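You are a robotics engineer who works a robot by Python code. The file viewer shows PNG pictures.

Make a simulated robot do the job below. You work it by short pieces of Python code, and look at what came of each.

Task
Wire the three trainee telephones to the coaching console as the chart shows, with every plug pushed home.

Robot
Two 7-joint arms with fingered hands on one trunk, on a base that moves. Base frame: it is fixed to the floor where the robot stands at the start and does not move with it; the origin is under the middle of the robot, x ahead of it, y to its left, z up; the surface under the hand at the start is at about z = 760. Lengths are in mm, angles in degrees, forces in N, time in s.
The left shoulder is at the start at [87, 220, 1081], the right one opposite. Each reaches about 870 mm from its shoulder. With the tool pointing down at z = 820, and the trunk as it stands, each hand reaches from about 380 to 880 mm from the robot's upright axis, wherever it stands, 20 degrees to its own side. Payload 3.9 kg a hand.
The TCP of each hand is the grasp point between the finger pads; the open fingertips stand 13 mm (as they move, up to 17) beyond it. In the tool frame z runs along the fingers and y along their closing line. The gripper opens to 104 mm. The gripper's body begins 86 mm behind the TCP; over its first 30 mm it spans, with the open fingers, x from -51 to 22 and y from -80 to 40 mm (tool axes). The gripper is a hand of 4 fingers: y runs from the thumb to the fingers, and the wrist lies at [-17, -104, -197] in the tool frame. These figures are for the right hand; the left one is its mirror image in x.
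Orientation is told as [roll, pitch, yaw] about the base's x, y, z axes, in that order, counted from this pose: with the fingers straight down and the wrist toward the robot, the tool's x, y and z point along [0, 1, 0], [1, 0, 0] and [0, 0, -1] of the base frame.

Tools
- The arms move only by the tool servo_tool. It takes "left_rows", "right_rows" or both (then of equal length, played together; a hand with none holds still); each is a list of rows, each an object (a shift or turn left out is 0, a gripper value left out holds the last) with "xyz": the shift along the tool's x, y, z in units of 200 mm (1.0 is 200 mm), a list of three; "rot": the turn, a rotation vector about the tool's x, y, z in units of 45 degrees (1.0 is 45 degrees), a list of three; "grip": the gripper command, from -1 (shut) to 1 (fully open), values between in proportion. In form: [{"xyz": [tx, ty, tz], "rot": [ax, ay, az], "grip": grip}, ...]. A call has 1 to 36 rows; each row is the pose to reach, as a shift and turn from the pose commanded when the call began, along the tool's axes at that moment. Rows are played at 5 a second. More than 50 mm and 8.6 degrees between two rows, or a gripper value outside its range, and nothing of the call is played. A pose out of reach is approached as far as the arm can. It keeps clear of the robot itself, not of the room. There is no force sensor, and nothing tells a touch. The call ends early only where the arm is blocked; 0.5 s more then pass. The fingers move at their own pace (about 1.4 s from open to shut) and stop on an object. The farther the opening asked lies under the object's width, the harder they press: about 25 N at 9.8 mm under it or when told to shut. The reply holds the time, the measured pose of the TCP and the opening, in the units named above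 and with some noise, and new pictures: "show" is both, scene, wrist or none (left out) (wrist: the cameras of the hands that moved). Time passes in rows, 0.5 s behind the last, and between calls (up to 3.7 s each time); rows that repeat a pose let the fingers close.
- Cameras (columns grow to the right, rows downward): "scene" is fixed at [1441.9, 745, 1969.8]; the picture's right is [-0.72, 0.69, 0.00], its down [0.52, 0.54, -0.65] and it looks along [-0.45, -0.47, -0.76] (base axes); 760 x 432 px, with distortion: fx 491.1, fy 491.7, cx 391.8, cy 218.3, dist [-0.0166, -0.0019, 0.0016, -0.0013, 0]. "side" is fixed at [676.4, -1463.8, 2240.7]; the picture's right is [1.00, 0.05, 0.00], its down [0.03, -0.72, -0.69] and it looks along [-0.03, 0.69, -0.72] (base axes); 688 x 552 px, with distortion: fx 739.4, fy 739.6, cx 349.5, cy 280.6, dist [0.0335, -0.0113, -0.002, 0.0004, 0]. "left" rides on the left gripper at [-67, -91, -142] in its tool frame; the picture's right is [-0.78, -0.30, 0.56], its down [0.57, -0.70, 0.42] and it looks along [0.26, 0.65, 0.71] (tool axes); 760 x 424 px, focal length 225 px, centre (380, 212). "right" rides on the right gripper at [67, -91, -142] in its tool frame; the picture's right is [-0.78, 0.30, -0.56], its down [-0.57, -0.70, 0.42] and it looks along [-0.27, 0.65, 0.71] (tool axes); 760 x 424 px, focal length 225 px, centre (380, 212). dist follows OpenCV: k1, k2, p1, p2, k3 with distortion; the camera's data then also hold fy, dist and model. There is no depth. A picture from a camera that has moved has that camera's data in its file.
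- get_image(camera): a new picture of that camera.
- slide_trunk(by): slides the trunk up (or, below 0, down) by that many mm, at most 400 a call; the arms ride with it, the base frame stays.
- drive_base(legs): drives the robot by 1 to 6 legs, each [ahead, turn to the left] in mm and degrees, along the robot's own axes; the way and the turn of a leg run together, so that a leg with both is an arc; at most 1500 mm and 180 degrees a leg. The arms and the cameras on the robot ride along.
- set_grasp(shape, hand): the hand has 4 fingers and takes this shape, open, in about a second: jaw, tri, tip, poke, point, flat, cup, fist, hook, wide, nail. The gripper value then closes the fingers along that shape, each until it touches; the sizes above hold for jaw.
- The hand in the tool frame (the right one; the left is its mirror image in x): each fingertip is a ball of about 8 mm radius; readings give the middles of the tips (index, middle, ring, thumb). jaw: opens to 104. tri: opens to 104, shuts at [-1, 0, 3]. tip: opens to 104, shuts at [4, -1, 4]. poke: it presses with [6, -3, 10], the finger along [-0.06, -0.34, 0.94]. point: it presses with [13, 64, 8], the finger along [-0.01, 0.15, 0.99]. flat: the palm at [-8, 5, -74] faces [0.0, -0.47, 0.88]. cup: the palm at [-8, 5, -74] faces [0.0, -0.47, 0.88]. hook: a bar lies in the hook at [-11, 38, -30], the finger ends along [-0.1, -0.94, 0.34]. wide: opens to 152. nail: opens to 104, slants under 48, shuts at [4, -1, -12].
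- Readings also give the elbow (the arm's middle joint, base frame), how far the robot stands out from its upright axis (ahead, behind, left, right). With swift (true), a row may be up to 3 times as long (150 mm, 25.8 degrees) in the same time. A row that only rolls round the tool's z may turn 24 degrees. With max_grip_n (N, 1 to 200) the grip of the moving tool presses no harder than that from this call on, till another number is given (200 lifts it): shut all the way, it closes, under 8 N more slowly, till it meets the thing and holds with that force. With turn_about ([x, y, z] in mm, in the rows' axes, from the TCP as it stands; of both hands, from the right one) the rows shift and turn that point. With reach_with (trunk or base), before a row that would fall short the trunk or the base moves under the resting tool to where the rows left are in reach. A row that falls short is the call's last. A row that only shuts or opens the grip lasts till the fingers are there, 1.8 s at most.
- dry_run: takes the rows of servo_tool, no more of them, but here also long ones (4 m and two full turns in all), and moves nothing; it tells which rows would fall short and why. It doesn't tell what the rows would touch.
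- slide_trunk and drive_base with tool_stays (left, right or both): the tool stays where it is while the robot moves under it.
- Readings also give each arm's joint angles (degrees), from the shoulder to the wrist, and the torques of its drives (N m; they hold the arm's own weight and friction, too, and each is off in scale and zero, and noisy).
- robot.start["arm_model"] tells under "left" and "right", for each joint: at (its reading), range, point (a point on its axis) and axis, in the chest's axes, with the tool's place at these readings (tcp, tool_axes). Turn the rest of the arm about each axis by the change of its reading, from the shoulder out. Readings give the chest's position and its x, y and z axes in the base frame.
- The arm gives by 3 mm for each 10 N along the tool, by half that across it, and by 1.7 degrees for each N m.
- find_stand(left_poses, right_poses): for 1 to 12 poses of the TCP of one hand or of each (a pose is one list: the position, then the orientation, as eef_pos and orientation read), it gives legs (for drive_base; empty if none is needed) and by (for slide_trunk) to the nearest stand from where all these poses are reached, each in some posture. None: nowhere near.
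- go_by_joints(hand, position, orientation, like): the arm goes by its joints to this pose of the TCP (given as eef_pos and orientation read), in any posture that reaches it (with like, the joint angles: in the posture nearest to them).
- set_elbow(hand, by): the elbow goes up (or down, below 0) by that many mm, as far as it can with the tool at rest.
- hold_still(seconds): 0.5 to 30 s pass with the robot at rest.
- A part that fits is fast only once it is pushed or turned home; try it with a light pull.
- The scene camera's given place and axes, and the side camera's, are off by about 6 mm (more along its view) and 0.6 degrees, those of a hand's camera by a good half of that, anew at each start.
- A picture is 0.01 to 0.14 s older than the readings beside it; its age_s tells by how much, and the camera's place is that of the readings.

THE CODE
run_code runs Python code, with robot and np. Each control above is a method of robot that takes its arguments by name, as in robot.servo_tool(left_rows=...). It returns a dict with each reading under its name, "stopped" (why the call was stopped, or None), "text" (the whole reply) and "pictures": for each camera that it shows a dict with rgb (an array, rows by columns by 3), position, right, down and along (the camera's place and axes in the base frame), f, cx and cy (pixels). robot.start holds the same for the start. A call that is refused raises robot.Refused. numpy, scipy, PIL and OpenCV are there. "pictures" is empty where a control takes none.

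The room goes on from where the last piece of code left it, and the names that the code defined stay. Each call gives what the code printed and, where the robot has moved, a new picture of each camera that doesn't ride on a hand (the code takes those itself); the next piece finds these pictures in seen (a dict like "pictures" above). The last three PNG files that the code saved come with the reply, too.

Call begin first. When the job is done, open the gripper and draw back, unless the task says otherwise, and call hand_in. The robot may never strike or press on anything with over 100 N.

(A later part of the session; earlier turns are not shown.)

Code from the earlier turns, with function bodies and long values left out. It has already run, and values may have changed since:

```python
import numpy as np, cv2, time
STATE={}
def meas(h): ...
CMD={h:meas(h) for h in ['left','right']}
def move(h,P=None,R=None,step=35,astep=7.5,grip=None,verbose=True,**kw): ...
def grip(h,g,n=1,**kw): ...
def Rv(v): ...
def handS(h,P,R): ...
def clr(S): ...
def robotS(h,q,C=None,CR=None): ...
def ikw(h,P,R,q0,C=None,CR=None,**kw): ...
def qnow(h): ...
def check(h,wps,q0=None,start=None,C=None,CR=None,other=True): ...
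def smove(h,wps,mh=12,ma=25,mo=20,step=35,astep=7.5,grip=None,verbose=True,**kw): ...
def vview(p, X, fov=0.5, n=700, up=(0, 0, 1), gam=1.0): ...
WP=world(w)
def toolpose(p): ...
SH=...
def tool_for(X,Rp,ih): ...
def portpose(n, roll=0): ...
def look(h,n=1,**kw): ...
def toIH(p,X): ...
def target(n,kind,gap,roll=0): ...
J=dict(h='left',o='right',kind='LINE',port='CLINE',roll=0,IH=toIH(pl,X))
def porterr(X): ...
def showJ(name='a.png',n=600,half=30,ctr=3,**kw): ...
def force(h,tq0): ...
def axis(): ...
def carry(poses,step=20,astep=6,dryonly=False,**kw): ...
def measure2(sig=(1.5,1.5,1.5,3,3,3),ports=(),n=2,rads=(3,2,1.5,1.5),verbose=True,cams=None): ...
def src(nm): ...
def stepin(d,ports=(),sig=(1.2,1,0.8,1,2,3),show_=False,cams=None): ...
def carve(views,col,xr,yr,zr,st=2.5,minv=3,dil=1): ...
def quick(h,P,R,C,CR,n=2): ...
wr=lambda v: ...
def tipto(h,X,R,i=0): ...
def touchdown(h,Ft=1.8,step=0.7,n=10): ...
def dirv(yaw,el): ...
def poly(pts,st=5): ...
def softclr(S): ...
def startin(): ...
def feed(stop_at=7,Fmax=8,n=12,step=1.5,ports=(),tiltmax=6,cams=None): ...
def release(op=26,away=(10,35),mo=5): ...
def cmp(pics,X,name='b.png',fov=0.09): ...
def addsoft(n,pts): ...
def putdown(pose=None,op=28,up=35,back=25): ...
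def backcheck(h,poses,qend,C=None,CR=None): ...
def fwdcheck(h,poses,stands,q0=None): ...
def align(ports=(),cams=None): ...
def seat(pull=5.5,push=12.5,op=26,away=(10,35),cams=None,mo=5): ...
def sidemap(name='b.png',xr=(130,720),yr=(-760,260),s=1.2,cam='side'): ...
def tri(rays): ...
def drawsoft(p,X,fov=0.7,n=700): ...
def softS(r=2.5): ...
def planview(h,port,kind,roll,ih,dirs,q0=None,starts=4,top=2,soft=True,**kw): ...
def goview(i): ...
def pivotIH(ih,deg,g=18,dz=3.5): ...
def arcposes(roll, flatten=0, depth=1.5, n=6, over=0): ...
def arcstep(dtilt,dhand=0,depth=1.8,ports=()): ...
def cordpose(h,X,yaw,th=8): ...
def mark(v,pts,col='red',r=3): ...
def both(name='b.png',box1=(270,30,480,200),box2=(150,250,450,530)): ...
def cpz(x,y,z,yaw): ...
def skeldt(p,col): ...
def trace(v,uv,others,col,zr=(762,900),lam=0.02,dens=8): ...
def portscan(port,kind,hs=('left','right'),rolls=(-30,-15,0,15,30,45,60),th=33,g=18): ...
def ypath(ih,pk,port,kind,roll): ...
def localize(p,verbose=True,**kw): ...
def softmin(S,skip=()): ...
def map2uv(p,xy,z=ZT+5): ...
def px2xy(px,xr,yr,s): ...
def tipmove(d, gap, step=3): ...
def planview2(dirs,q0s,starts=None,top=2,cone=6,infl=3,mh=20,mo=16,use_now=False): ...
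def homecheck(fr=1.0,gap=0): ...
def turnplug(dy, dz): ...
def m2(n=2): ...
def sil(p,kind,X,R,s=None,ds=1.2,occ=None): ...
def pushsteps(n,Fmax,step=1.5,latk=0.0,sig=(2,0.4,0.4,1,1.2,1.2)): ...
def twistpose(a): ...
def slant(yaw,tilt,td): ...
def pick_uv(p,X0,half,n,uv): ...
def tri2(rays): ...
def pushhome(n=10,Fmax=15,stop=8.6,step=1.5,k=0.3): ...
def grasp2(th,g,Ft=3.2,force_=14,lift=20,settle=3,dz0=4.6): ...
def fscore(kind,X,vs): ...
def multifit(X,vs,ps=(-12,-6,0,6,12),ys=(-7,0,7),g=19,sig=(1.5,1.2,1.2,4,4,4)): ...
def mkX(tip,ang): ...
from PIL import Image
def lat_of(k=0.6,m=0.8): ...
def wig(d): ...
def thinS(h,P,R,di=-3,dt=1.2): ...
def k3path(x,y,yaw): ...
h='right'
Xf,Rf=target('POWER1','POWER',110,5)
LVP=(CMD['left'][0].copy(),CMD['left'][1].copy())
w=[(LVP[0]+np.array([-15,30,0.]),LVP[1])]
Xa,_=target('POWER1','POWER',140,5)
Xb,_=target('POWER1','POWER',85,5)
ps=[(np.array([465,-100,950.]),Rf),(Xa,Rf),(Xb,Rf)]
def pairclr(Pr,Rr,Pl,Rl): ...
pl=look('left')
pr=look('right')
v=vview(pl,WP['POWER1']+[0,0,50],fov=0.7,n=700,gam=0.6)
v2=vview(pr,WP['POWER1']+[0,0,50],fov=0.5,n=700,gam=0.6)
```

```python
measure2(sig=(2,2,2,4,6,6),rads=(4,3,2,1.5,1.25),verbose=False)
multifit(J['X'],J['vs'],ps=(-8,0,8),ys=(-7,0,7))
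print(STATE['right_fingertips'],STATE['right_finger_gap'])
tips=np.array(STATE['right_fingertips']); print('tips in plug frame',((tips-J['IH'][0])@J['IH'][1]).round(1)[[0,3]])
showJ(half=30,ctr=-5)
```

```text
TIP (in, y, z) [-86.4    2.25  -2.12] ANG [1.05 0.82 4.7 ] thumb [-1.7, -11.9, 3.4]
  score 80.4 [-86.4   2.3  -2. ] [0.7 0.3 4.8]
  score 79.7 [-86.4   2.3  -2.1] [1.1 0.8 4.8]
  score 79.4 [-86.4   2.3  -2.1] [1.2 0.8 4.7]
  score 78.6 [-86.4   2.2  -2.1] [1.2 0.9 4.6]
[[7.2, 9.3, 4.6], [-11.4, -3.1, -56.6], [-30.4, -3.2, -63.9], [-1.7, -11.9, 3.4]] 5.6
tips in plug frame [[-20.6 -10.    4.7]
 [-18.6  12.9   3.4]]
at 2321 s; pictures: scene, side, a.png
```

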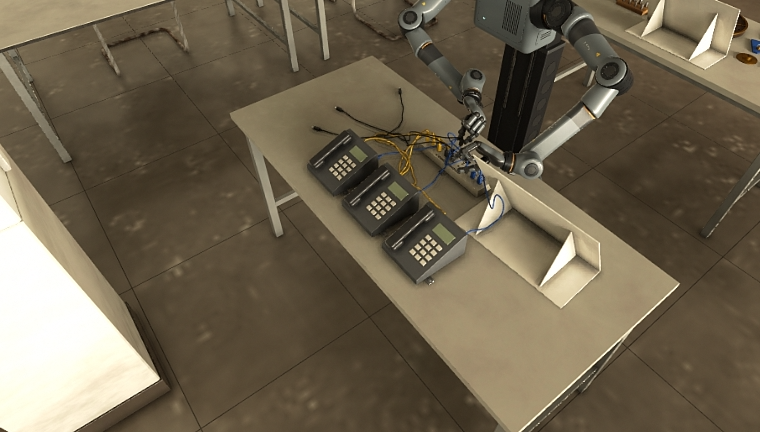

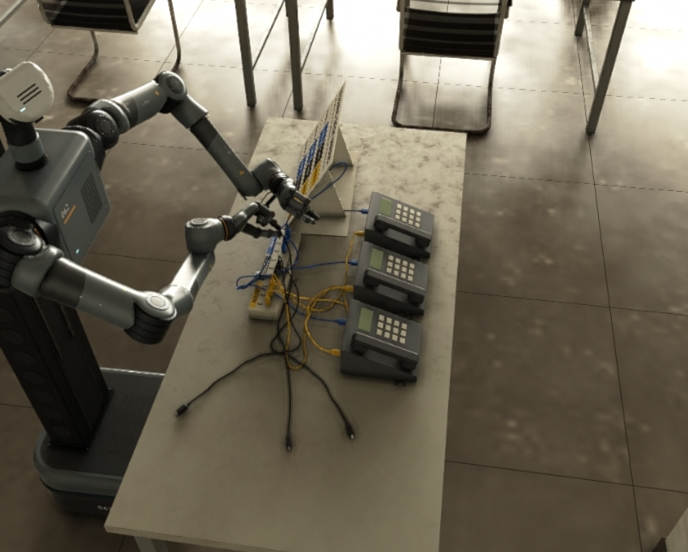

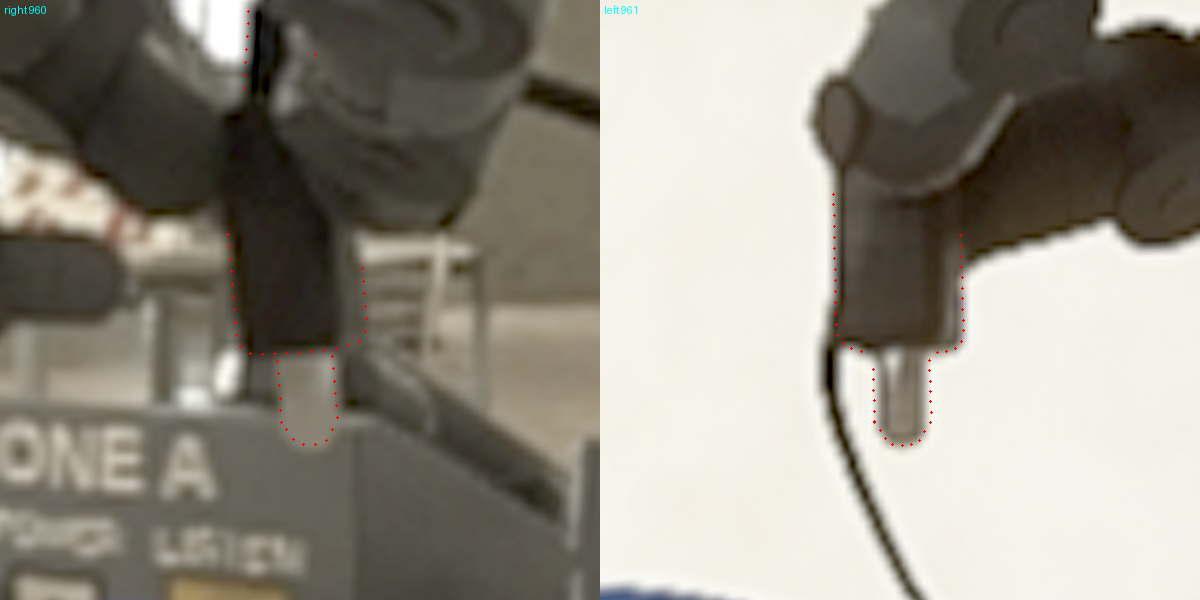

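```python
for roll in (0,3,6,9):
    for pre in (0,-2):
        Xt,Rt=target('POWER1','POWER',-9.4,roll); Rt2=Rt@Rv([0,0,pre])
        out=[]
        for slip in (-14,0,5):
            P,R=tool_for(Xt+Rt[:,0]*slip,Rt2,J['IH']); S=thinS(h,P,R); out.append((slip,clr(S[:8])[::2],clr(S[8:15])[::2],clr(S[27:])[0]))
        print(roll,pre,out)
src('correct')
```

```text
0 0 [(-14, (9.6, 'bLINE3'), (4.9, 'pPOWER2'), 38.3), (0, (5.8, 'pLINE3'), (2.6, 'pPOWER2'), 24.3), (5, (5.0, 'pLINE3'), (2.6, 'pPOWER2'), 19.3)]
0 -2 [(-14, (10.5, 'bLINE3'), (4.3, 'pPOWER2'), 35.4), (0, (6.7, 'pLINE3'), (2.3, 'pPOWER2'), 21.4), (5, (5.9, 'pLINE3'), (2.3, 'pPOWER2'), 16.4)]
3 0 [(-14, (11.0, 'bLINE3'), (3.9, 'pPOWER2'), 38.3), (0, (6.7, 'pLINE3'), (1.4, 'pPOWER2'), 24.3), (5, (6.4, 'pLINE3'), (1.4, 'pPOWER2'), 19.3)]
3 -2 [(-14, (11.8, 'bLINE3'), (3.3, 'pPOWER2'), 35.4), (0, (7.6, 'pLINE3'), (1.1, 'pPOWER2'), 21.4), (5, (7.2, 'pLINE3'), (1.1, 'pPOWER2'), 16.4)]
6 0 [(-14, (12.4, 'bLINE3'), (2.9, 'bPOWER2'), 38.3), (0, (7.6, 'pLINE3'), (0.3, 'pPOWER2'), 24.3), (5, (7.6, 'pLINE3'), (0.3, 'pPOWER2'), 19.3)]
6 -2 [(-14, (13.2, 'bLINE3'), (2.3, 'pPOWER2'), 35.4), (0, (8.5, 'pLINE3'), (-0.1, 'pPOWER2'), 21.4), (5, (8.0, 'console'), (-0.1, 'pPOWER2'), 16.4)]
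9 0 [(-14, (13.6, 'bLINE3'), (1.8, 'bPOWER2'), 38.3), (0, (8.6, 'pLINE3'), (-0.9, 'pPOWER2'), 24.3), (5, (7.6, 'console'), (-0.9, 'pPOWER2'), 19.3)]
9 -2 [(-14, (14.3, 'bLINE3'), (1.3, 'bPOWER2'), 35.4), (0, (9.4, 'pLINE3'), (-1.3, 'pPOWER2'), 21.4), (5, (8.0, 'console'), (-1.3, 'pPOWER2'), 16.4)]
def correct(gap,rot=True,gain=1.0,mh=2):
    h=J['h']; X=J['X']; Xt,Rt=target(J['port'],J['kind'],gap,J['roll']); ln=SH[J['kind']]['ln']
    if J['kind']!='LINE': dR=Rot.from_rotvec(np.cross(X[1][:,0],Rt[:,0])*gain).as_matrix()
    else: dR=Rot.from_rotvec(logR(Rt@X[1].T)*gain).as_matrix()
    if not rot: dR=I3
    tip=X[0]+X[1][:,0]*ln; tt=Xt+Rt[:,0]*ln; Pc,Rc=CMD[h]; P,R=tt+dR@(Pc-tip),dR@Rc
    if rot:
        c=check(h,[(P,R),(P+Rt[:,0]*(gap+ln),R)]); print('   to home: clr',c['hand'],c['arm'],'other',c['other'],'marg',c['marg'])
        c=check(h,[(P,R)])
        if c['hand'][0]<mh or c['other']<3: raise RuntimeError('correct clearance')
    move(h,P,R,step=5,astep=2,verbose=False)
at 2321 s; pictures: none, as the robot has not moved
```

```python
J['roll']=-2
def tg(gap,pre=(0,0,0)):
    Xp,Rp=portpose(J['port'],J['roll']); R=Rp@Rv(list(pre)); return Xp-Rp[:,0]*gap-R[:,0]*SH[J['kind']]['ln'],R
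off=toolpose(J['vs'][0])[0]-CMD[h][0]; print('off',off)
tq0=np.array(STATE[h+'_joint torques'])
carry([(tg(80)[0]-off,tg(80,(0,0,-1))[1])],step=6,astep=2,mo=10,mh=2)
carry([(tg(30)[0]-off,tg(30,(0,0,-1))[1])],step=6,astep=2,mo=10,mh=1)
print(force(h,tq0).round(1))
w=[(LVP[0]+np.array([-3,6,0.]),LVP[1])]; print(check('left',w)); smove('left',w,mh=10,mo=10,step=15,verbose=False)
m2(); showJ(half=45,ctr=8)
```

```text
off [0.6  0.73 0.84]
right at [412.2, 2.7, 905.0] [-54.1, -26.3, 74.3] err [-0.62  0.5  -0.5 ] [-0.17 -0.2  -0.06] q [59.3, 14.8, -92.8, 89.7, -34.1, -54.3, 59.3] gap 5.6
   clr (43.3, 8, 'bPOWER2') (166.7, 9, 'bLISTEN3') now arm (167.1, 9, 'bLISTEN3')
right at [413.5, 3.4, 855.6] [-53.8, -26.6, 74.2] err [0.68 1.2  0.1 ] [ 0.19 -0.02 -0.02] q [56.1, 12.2, -95.7, 81.6, -41.0, -51.8, 66.5] gap 5.6
   clr (5.4, 9, 'bPOWER2') (121.7, 9, 'table') now arm (122.2, 9, 'table')
[-2.6 -0.2 -0.2]
{'hand': (33.6, 14, 'chart'), 'arm': (89.7, 9, 'chart'), 'marg': 45, 'ikerr': np.float64(0.0), 'other': 24, 'self': 285, 'q': array([ 35.,  79., -77.,  99.,  54.,  48., -33.])}
   TIP (in, y, z) [-29.71  -0.11   1.04] ANG [-0.94 -0.81 -2.47] thumb [-1.7, -11.9, 3.4]
at 2326 s; pictures: scene, side, a.png
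```

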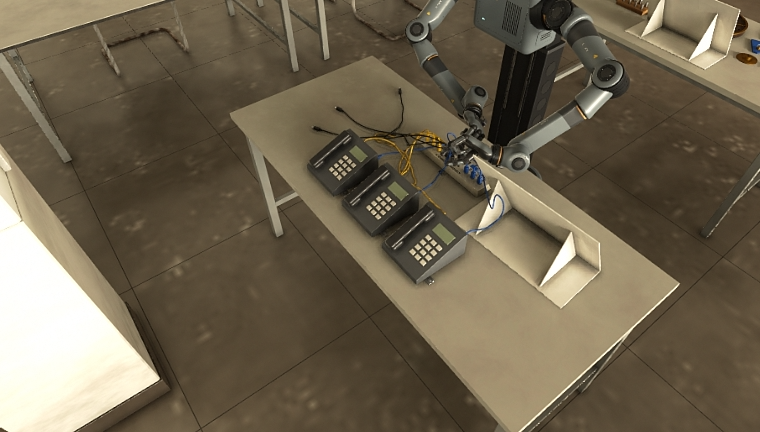

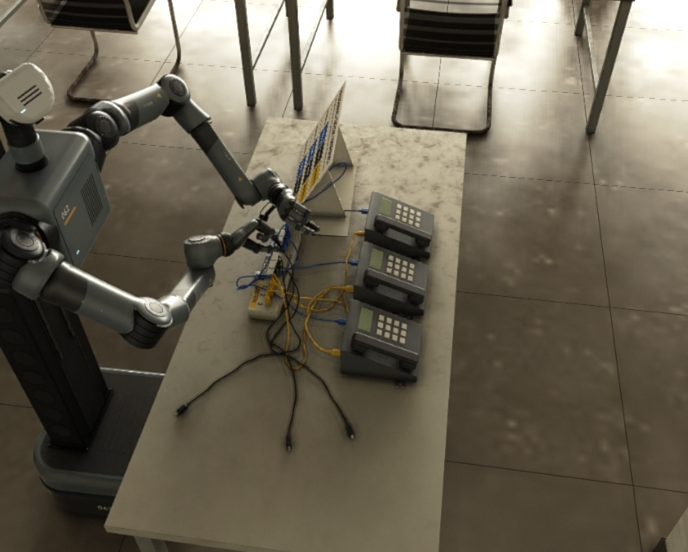

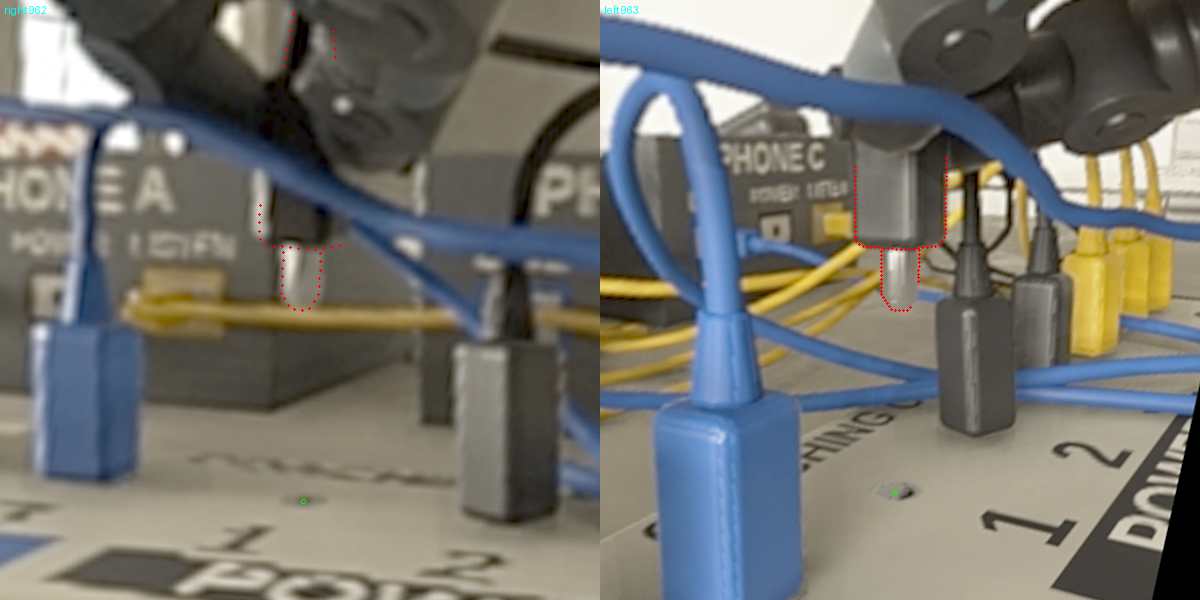

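```python
tq0=np.array(STATE[h+'_joint torques'])
def tipmv(gap,d=(0,0,0),step=3):
    X=J['X']; Xp,Rp=portpose(J['port'],J['roll']); tip=X[0]+X[1][:,0]*SH[J['kind']]['ln']; tt=Xp+Rp@np.array(d,float)-Rp[:,0]*gap
    hh=J['h']; P=CMD[hh][0]+tt-tip; S=thinS(hh,P,CMD[hh][1]); c=check(hh,[(P,CMD[hh][1])]); print('   clr',clr(S),'other',c['other'])
    if clr(S)[0]<0.5 or c['other']<4: raise RuntimeError('clr')
    move(hh,P,CMD[hh][1],step=step,verbose=False)
tipmv(14); print(force(h,tq0).round(1)); m2()
tipmv(3); print(force(h,tq0).round(1)); m2()
showJ(half=40,ctr=-4)
```

```text
clr (4.8, 9, 'bPOWER2') other 36
[-0.3  0.2 -0.5]
   TIP (in, y, z) [-13.21   0.26  -0.55] ANG [-0.92 -2.31 -1.35] thumb [-1.7, -11.9, 3.4]
   clr (4.2, 8, 'pPOWER2') other 41
[-0.  -0.7 -0.2]
   TIP (in, y, z) [-3.64 -0.22  0.02] ANG [-1.55 -1.69 -0.12] thumb [-1.7, -11.9, 3.4]
at 2329 s; pictures: scene, side, a.png
```

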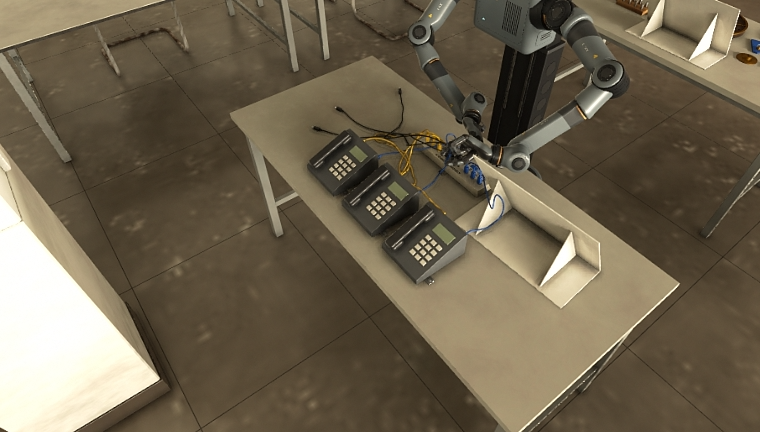

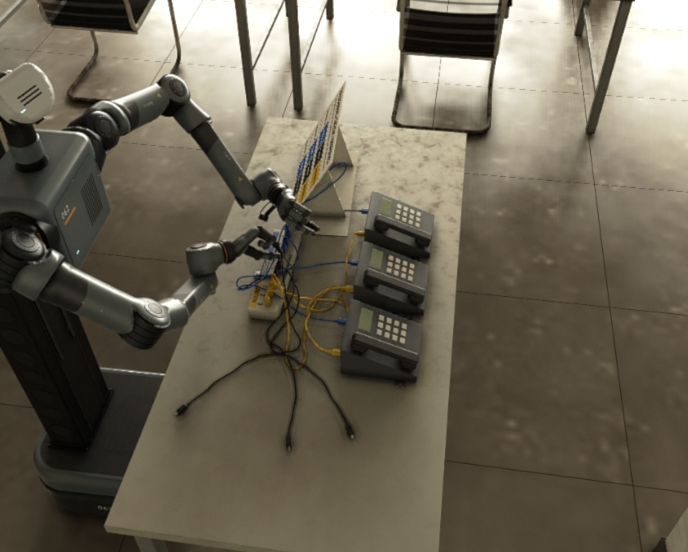

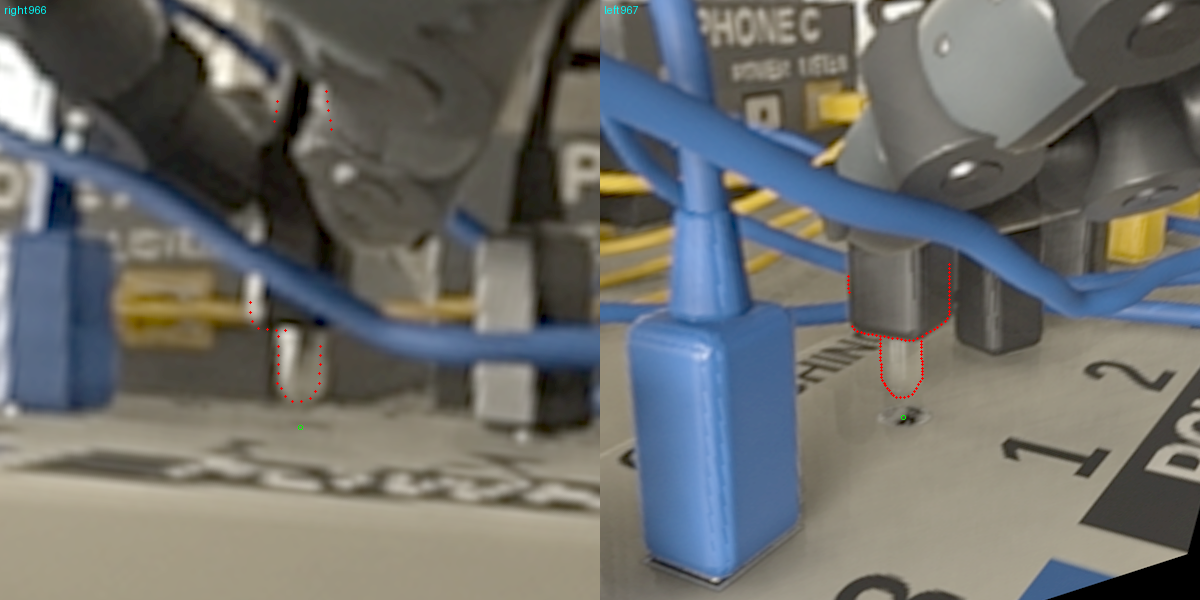

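```python
startin()
tip,ang=porterr(J['X']); stepin([2.5,*np.clip(-tip[1:]*0.7,-1,1)])
tip,ang=porterr(J['X']); stepin([1.8,*np.clip(-tip[1:]*0.6,-0.6,0.6)])
for k in range(3):
    tip,ang=porterr(J['X'])
    if J['F'][0]>4 and tip[0]<1.3: print('jam'); break
    stepin([1.6,*lat_of(0.4,0.5)],sig=(1.5,0.5,0.5,1,2,2))
showJ(half=30,ctr=0)
```

```text
TIP (in, y, z) [-1.27  0.29  0.26] ANG [-1.45 -1.72 -0.33] thumb [-1.7, -11.9, 3.4]
      adv 2.5 F [-0.1  0.3  0. ] gap 5.6
   TIP (in, y, z) [-0.27  0.    0.43] ANG [-1.49 -2.15 -0.09] thumb [-1.7, -11.9, 3.4]
      adv 4.3 F [0.5 0.5 0.1] gap 5.6
   TIP (in, y, z) [ 1.19 -0.26  0.36] ANG [-1.69 -0.67  1.6 ] thumb [-3.8, -10.5, 2.0]
      adv 5.9 F [ 1.6 -0.6 -0.7] gap 4.9
   TIP (in, y, z) [ 1.45 -0.02  0.53] ANG [-1.8  -0.8   1.46] thumb [-2.5, -8.2, 2.7]
      adv 7.5 F [ 2.7  0.7 -0.6] gap 4.3
   TIP (in, y, z) [ 2.15 -0.31  0.55] ANG [-1.85 -1.81  0.08] thumb [-3.5, -8.4, 1.4]
      adv 9.1 F [ 4.1  1.4 -0.8] gap 4.4
at 2336 s; pictures: scene, side, a.png
```

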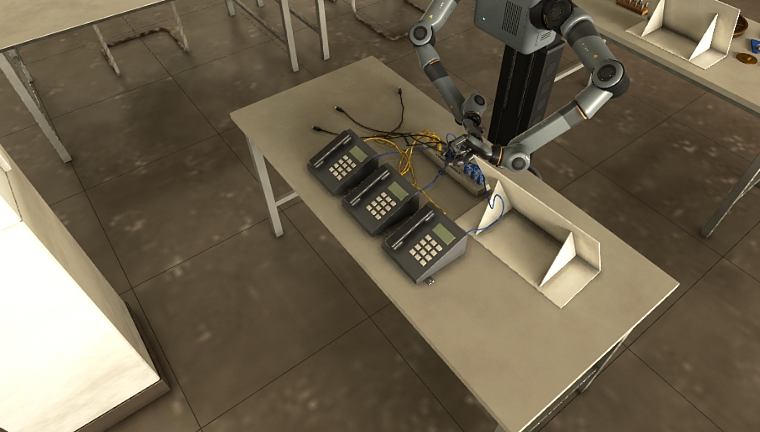

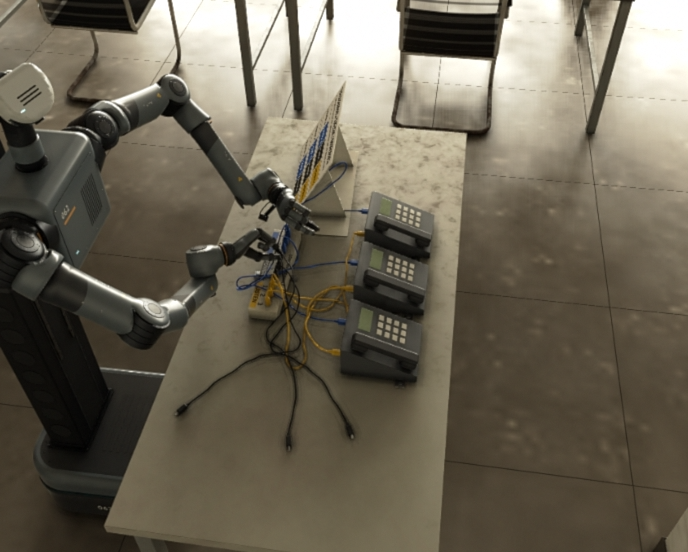

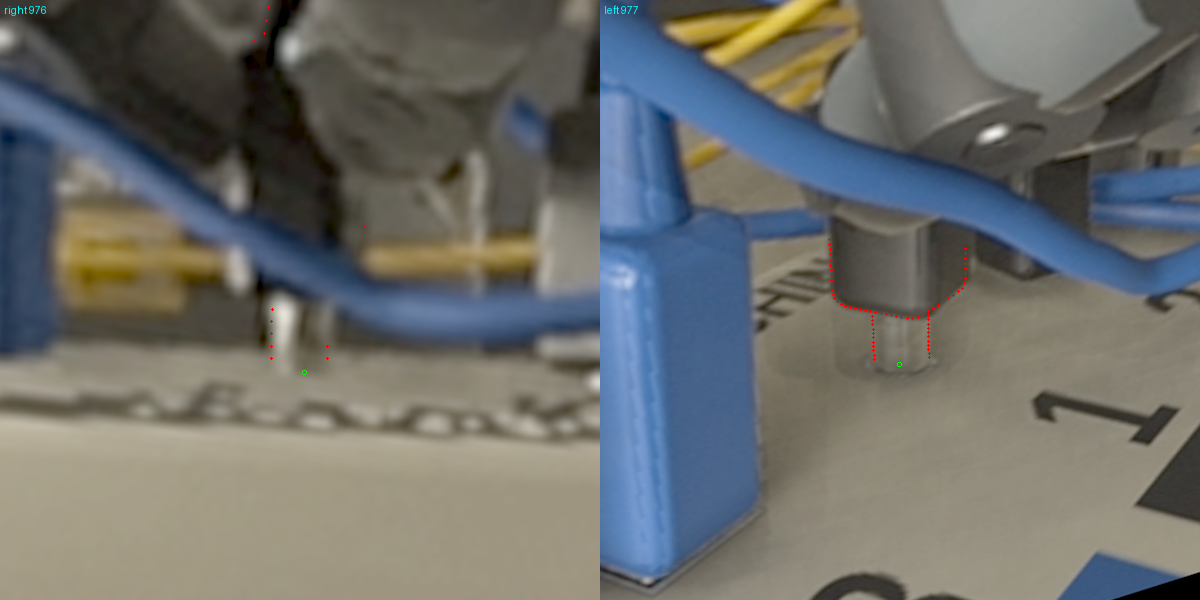

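```python
print(grip('right',-1,2,max_grip_n=18))
for k in range(8):
    l=lat_of(0.4,0.5)+np.array([0,-0.2]); Fp=J['F'][0]
    tip,ang=stepin([1.7,*l],sig=(2,0.4,0.4,1,1.5,1.5))
    if J['F'][0]>14 or tip[0]>8 or np.linalg.norm(ang[1:])>7 or J['F'][0]<Fp-1.5: break
showJ(half=30,ctr=0)
```

```text
4.3
   TIP (in, y, z) [ 2.58 -0.18  0.47] ANG [-2.11 -0.81  1.11] thumb [-3.5, -8.4, 1.4]
      adv 10.8 F [ 4.9  2.1 -1.1] gap 3.8
   TIP (in, y, z) [ 2.69 -0.53  0.64] ANG [-2.22 -0.01  1.86] thumb [-4.4, -7.6, 2.5]
      adv 12.5 F [ 6.1  2.1 -1.8] gap 3.8
   TIP (in, y, z) [ 3.72 -0.44  0.54] ANG [-2.29  0.5   2.37] thumb [-4.4, -7.6, 2.5]
      adv 14.2 F [ 7.7  2.3 -2. ] gap 3.8
   TIP (in, y, z) [ 4.09 -0.31  0.57] ANG [-2.45 -0.31  3.23] thumb [-5.3, -7.8, 1.6]
      adv 15.9 F [ 8.9  2.5 -2.2] gap 3.8
   TIP (in, y, z) [ 4.34 -0.34  0.66] ANG [-2.59 -0.84  2.78] thumb [-4.8, -6.7, 0.9]
      adv 17.6 F [10.   2.7 -2.8] gap 3.4
   TIP (in, y, z) [4.6  0.06 1.14] ANG [-3.06 -0.39  3.48] thumb [-5.4, -6.4, 1.2]
      adv 19.3 F [11.9  2.5 -3. ] gap 3.6
   TIP (in, y, z) [4.94 0.07 0.62] ANG [-3.68  2.51  1.85] thumb [-6.8, -5.8, 0.9]
      adv 21.0 F [13.1  3.1 -2.9] gap 3.1
   TIP (in, y, z) [ 4.9  -0.44  0.2 ] ANG [-4.07  2.82  1.07] thumb [-6.9, -6.0, 1.2]
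      adv 22.7 F [14.   3.1 -3.6] gap 3.1
at 2346 s; pictures: scene, side, a.png
```

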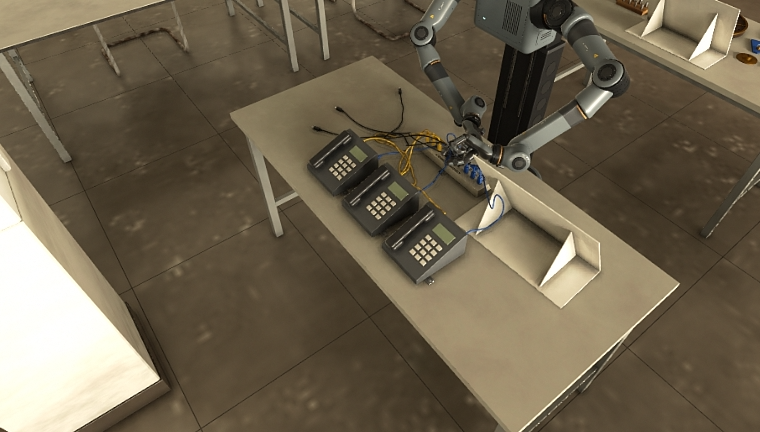

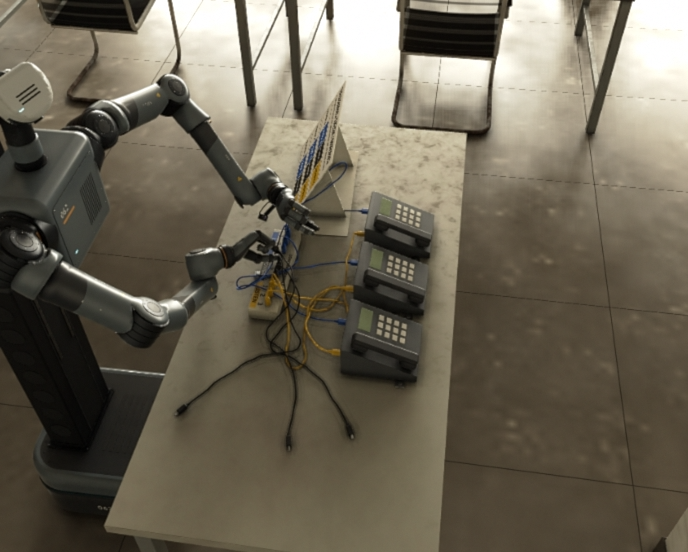

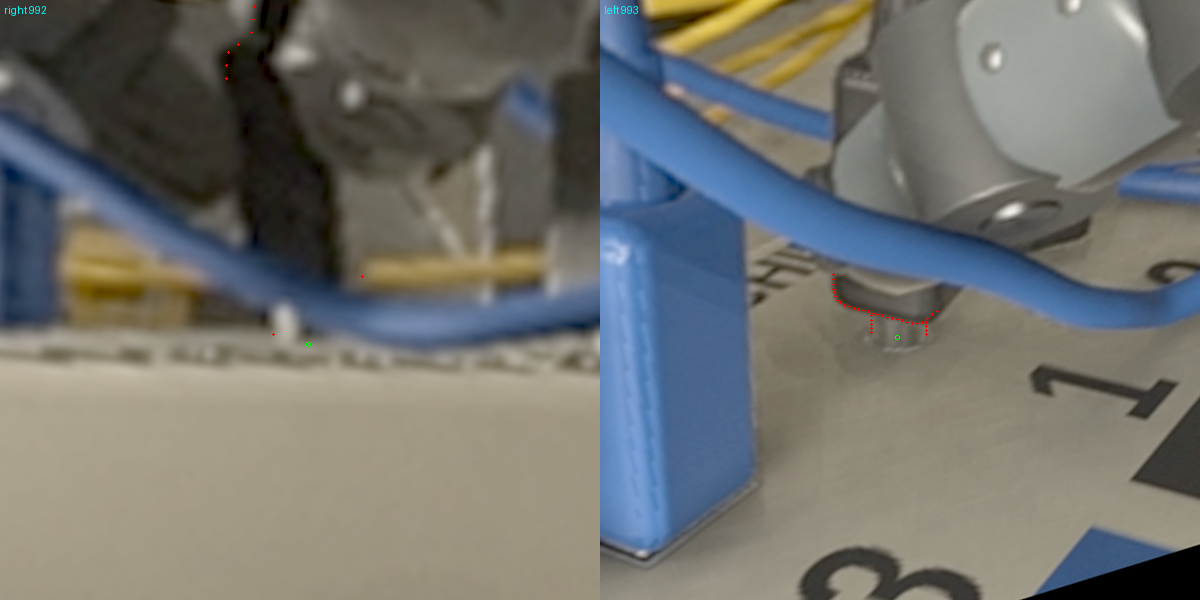

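```python
def through(Fmax=18,seq=([1.5,0,0],[0,0.7,0],[1.2,0,-0.6],[0,-1.0,0],[0.8,0,1.0],[0.8,0.6,0],[0.8,0,-1.0])):
    hh=J['h']; Rp=axis(); x0=(Rp.T@np.array(STATE[hh+'_eef_pos']))[0]; F0=(Rp.T@force(hh,J['tq0']))[0]
    for d in seq:
        d=np.array(d,float)
        if F0>=Fmax: d[0]=0
        F=wig(list(d))[0]
        if F<F0-3: print('snap'); return True
        F0=F
    return False
through()
measure2(sig=(2.5,0.4,0.4,1,1.5,1.5),n=1,verbose=False); showJ(half=30,ctr=0)
```

```text
[np.float64(1.5), np.float64(0.0), np.float64(0.0)] F [15.9  2.3 -4.1] eef [-20.8   2.5   9.1] [-7.5, -4.8, -0.4] 3.1
[np.float64(0.0), np.float64(0.7), np.float64(0.0)] F [15.2  3.1 -3.7] eef [-20.6   2.5   9.1] [-7.5, -4.8, -0.4] 3.1
[np.float64(1.2), np.float64(0.0), np.float64(-0.6)] F [15.7  3.7 -4.5] eef [-20.2   3.7   8.8] [-7.5, -4.8, -0.4] 3.0
[np.float64(0.0), np.float64(-1.0), np.float64(0.0)] F [16.9  1.7 -4.6] eef [-19.9   3.1   8.4] [-7.5, -4.8, -0.4] 3.0
[np.float64(0.8), np.float64(0.0), np.float64(1.0)] F [16.9  1.8 -3.2] eef [-20.    2.8   8.6] [-8.1, -5.2, 0.1] 3.0
[np.float64(0.8), np.float64(0.6), np.float64(0.0)] F [18.3  2.1 -3.9] eef [-19.5   2.9   8.5] [-8.4, -4.2, -0.4] 3.0
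[np.float64(0.0), np.float64(0.0), np.float64(-1.0)] F [16.6  3.3 -5. ] eef [-18.9   2.8   8.4] [-8.4, -4.2, -0.4] 3.0
   TIP (in, y, z) [ 7.55 -0.8  -0.64] ANG [-3.88  3.69  2.65] thumb [-8.4, -4.2, -0.4]
at 2350 s; pictures: scene, side, a.png
```

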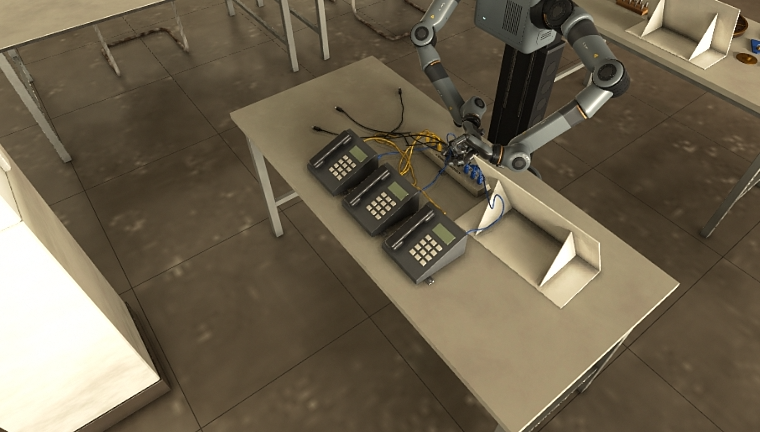

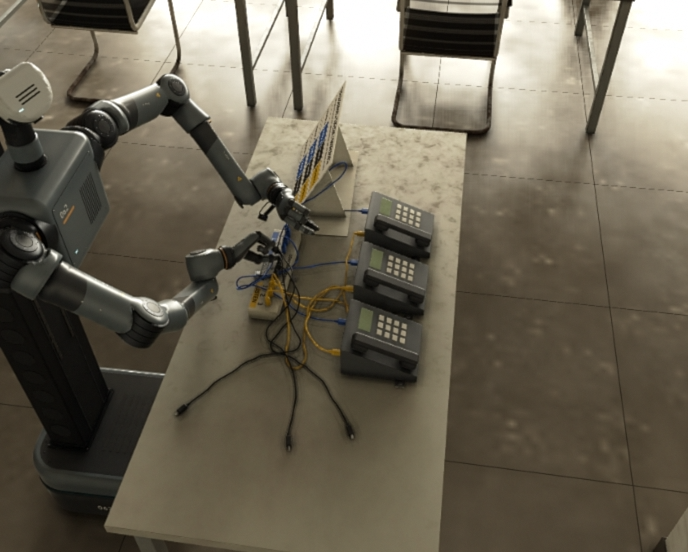

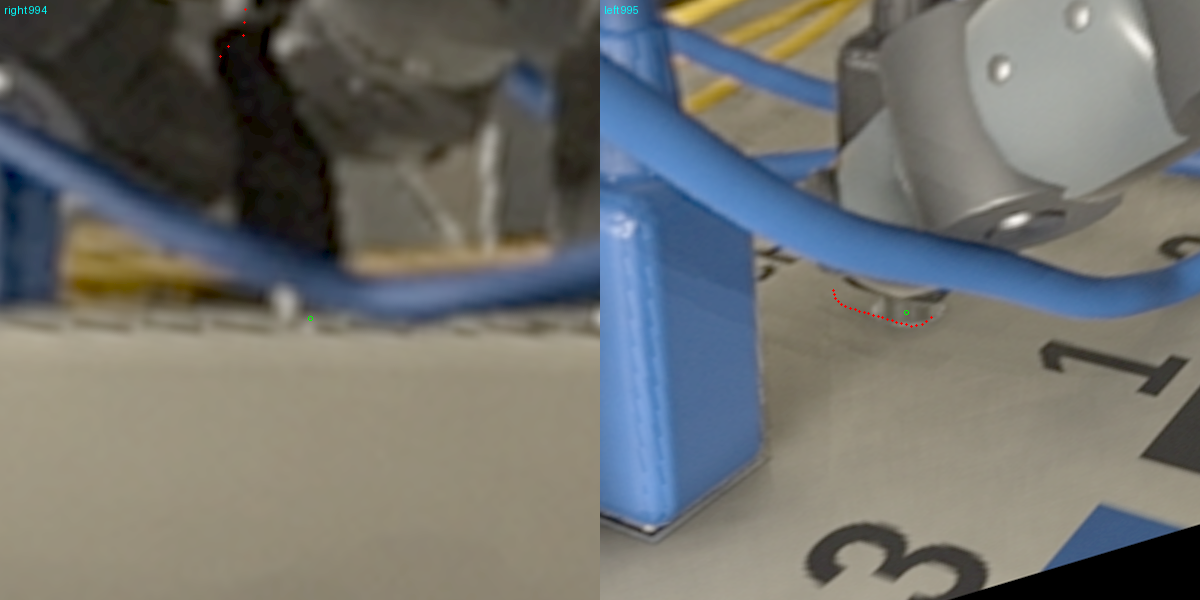

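```python
J['X']=mkX([5,0,0.3],[-3,1,6]); J['IH']=toIH(J['vs'][0],J['X'])
ok=through(Fmax=17,seq=([0,0.8,0.4],[0,0.8,0.3],[0,0.8,0],[0,0.6,0]))
measure2(sig=(2.5,0.4,0.4,1,1.5,2.5),n=1,verbose=False); showJ(half=30,ctr=0)
```

```text
[np.float64(0.0), np.float64(0.8), np.float64(0.4)] F [15.9  5.2 -2.5] eef [-19.    3.7   8.4] [-8.4, -4.2, -0.4] 2.7
[np.float64(0.0), np.float64(0.8), np.float64(0.3)] F [15.6  6.  -2.6] eef [-18.9   4.2   8.6] [-8.4, -4.2, -0.4] 2.7
[np.float64(0.0), np.float64(0.8), np.float64(0.0)] F [15.2  7.2 -1.9] eef [-18.1   3.3  10.1] [-8.4, -4.2, -0.4] 2.7
[np.float64(0.0), np.float64(0.6), np.float64(0.0)] F [15.3  7.2 -2. ] eef [-18.1   3.5  10.2] [-8.4, -4.2, -0.4] 2.7
   TIP (in, y, z) [ 5.68 -0.17  0.86] ANG [-3.11  3.89  1.76] thumb [-8.4, -4.2, -0.4]
at 2352 s; pictures: scene, side, a.png
```

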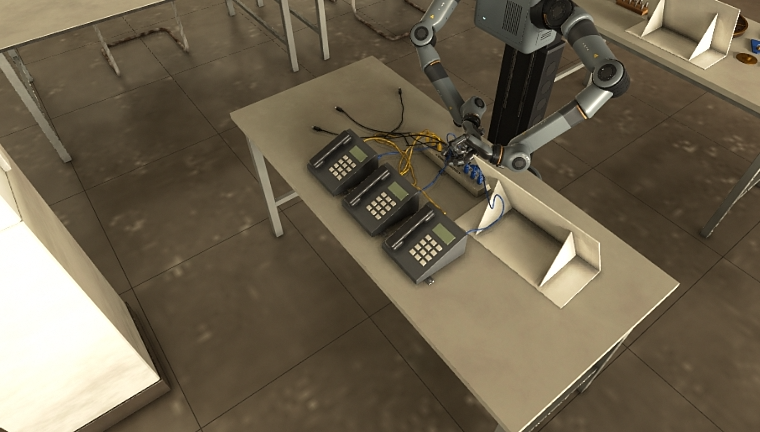

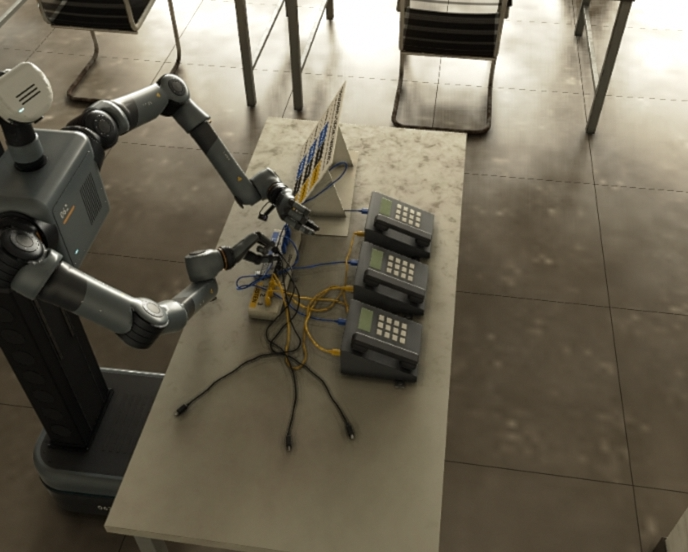

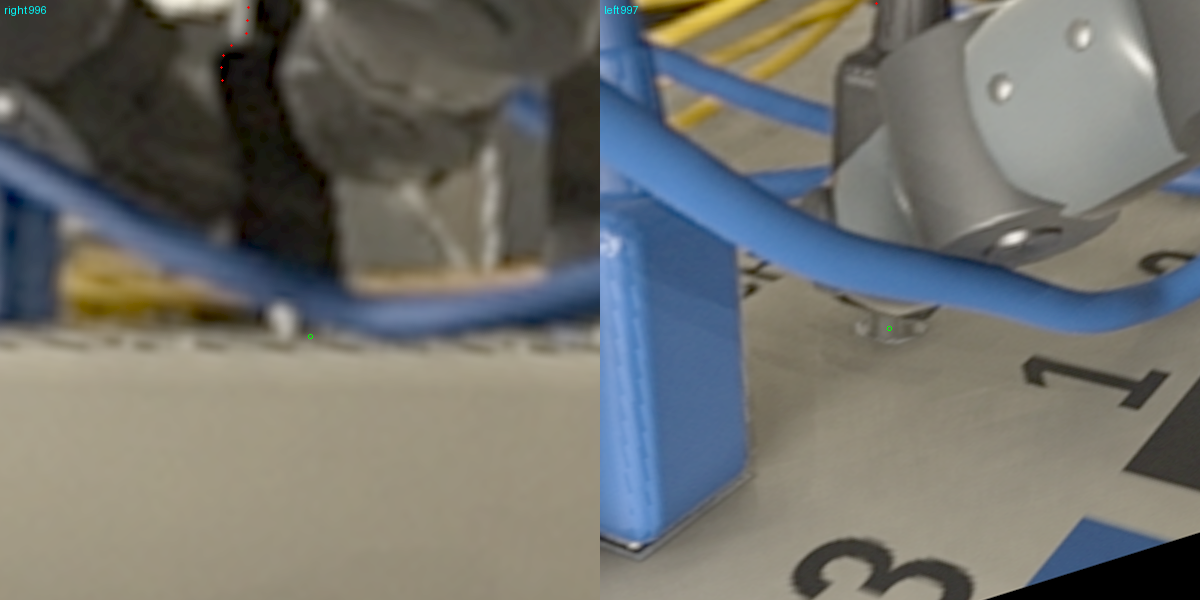

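```python
ok=through(Fmax=17.5,seq=([0.5,0,-1.0],[0.5,0,-1.0],[0.5,0,-0.8]))
measure2(sig=(2.5,0.4,0.4,1,1.5,2.5),n=1,verbose=False); showJ(half=30,ctr=0)
S=thinS(h,*meas(h)); print(clr(S[:8]),clr(S[8:15]),clr(S[27:]))
```

```text
[np.float64(0.5), np.float64(0.0), np.float64(-1.0)] F [16.5  4.1 -5.6] eef [-18.    3.5  10. ] [-8.4, -4.2, -0.4] 3.0
[np.float64(0.5), np.float64(0.0), np.float64(-1.0)] F [17.5  4.6 -6.3] eef [-17.3   3.5   9.5] [-8.4, -4.2, -0.4] 3.0
[np.float64(0.5), np.float64(0.0), np.float64(-0.8)] F [13.   5.5 -5.3] eef [-15.3   3.9   7.2] [-6.6, -3.6, -0.3] 3.0
snap
   TIP (in, y, z) [ 8.71  1.28 -1.99] ANG [-3.13  3.4   4.86] thumb [-6.6, -3.6, -0.3]
(4.1, 0, 'console') (-0.1, 0, 'console') (12.5, 10, 'table')
at 2354 s; pictures: scene, side, a.png
```

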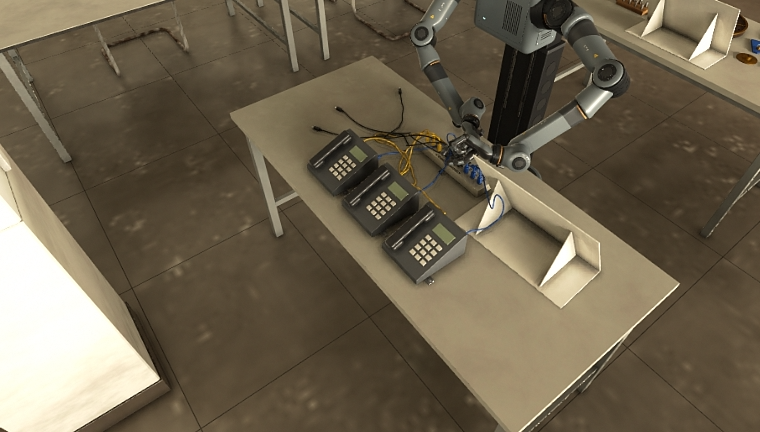

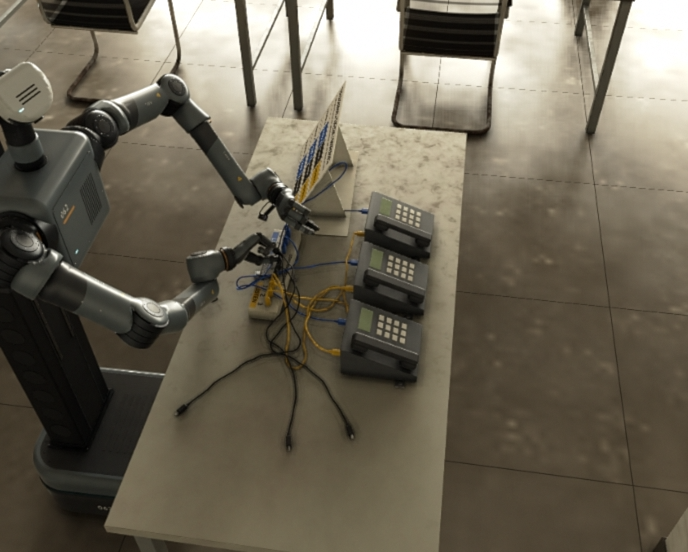

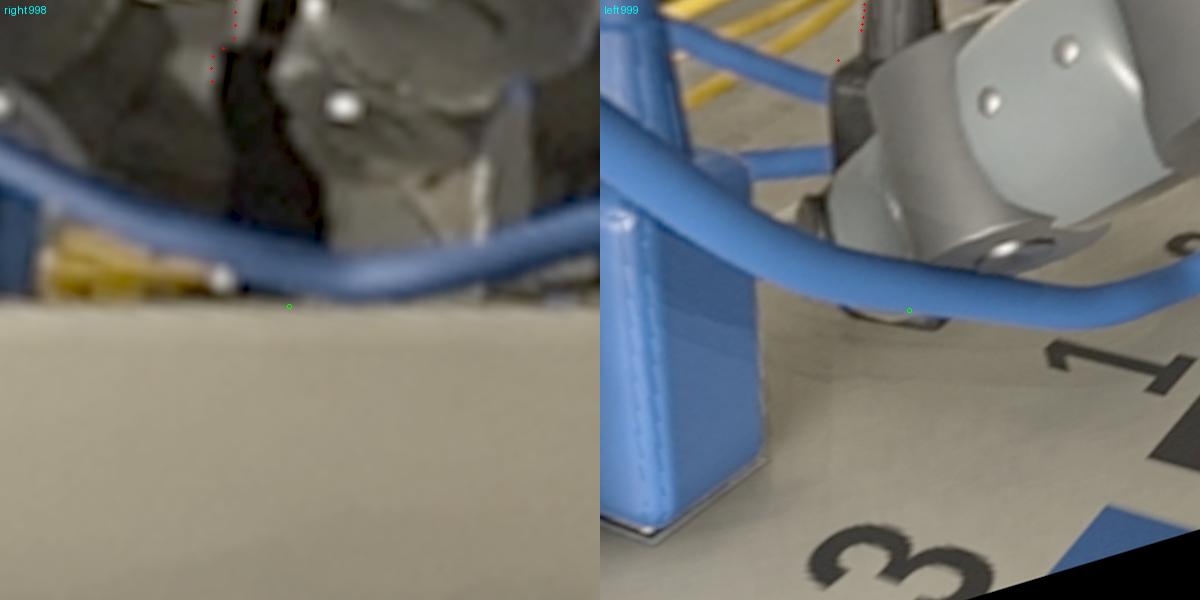

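```python
wig([0,-0.8,1.0]); wig([0,-0.5,0.8])
J['X']=mkX([9,0,0],[-3,0,1])
seat(push=15,pull=5,op=16,away=(28,28))
```

```text
[0, -0.8, 1.0] F [12.9  3.4 -4.5] eef [-15.2   4.2   7.4] [-6.6, -3.6, -0.3] 3.0
[0, -0.5, 0.8] F [13.3  2.4 -3.6] eef [-15.2   4.1   7.4] [-6.6, -3.6, -0.3] 3.0
forces [np.float64(14.1), np.float64(-5.5), np.float64(15.3)]
away (12.7, 8, 'pPOWER2') 51
fit POWER [(1003, 26, 47), (1004, 95, 178)] dx [-0.04 -0.11  0.71  2.75  1.47 -0.88] sd [0.08 0.09 0.06 1.95 0.37 0.56] {}
SEATED gap -0.55 (array([ 8.85, -0.42,  0.15]), array([ 2.75,  1.47, -0.88]))
at 2369 s; pictures: scene, side, a.png, b.png
```

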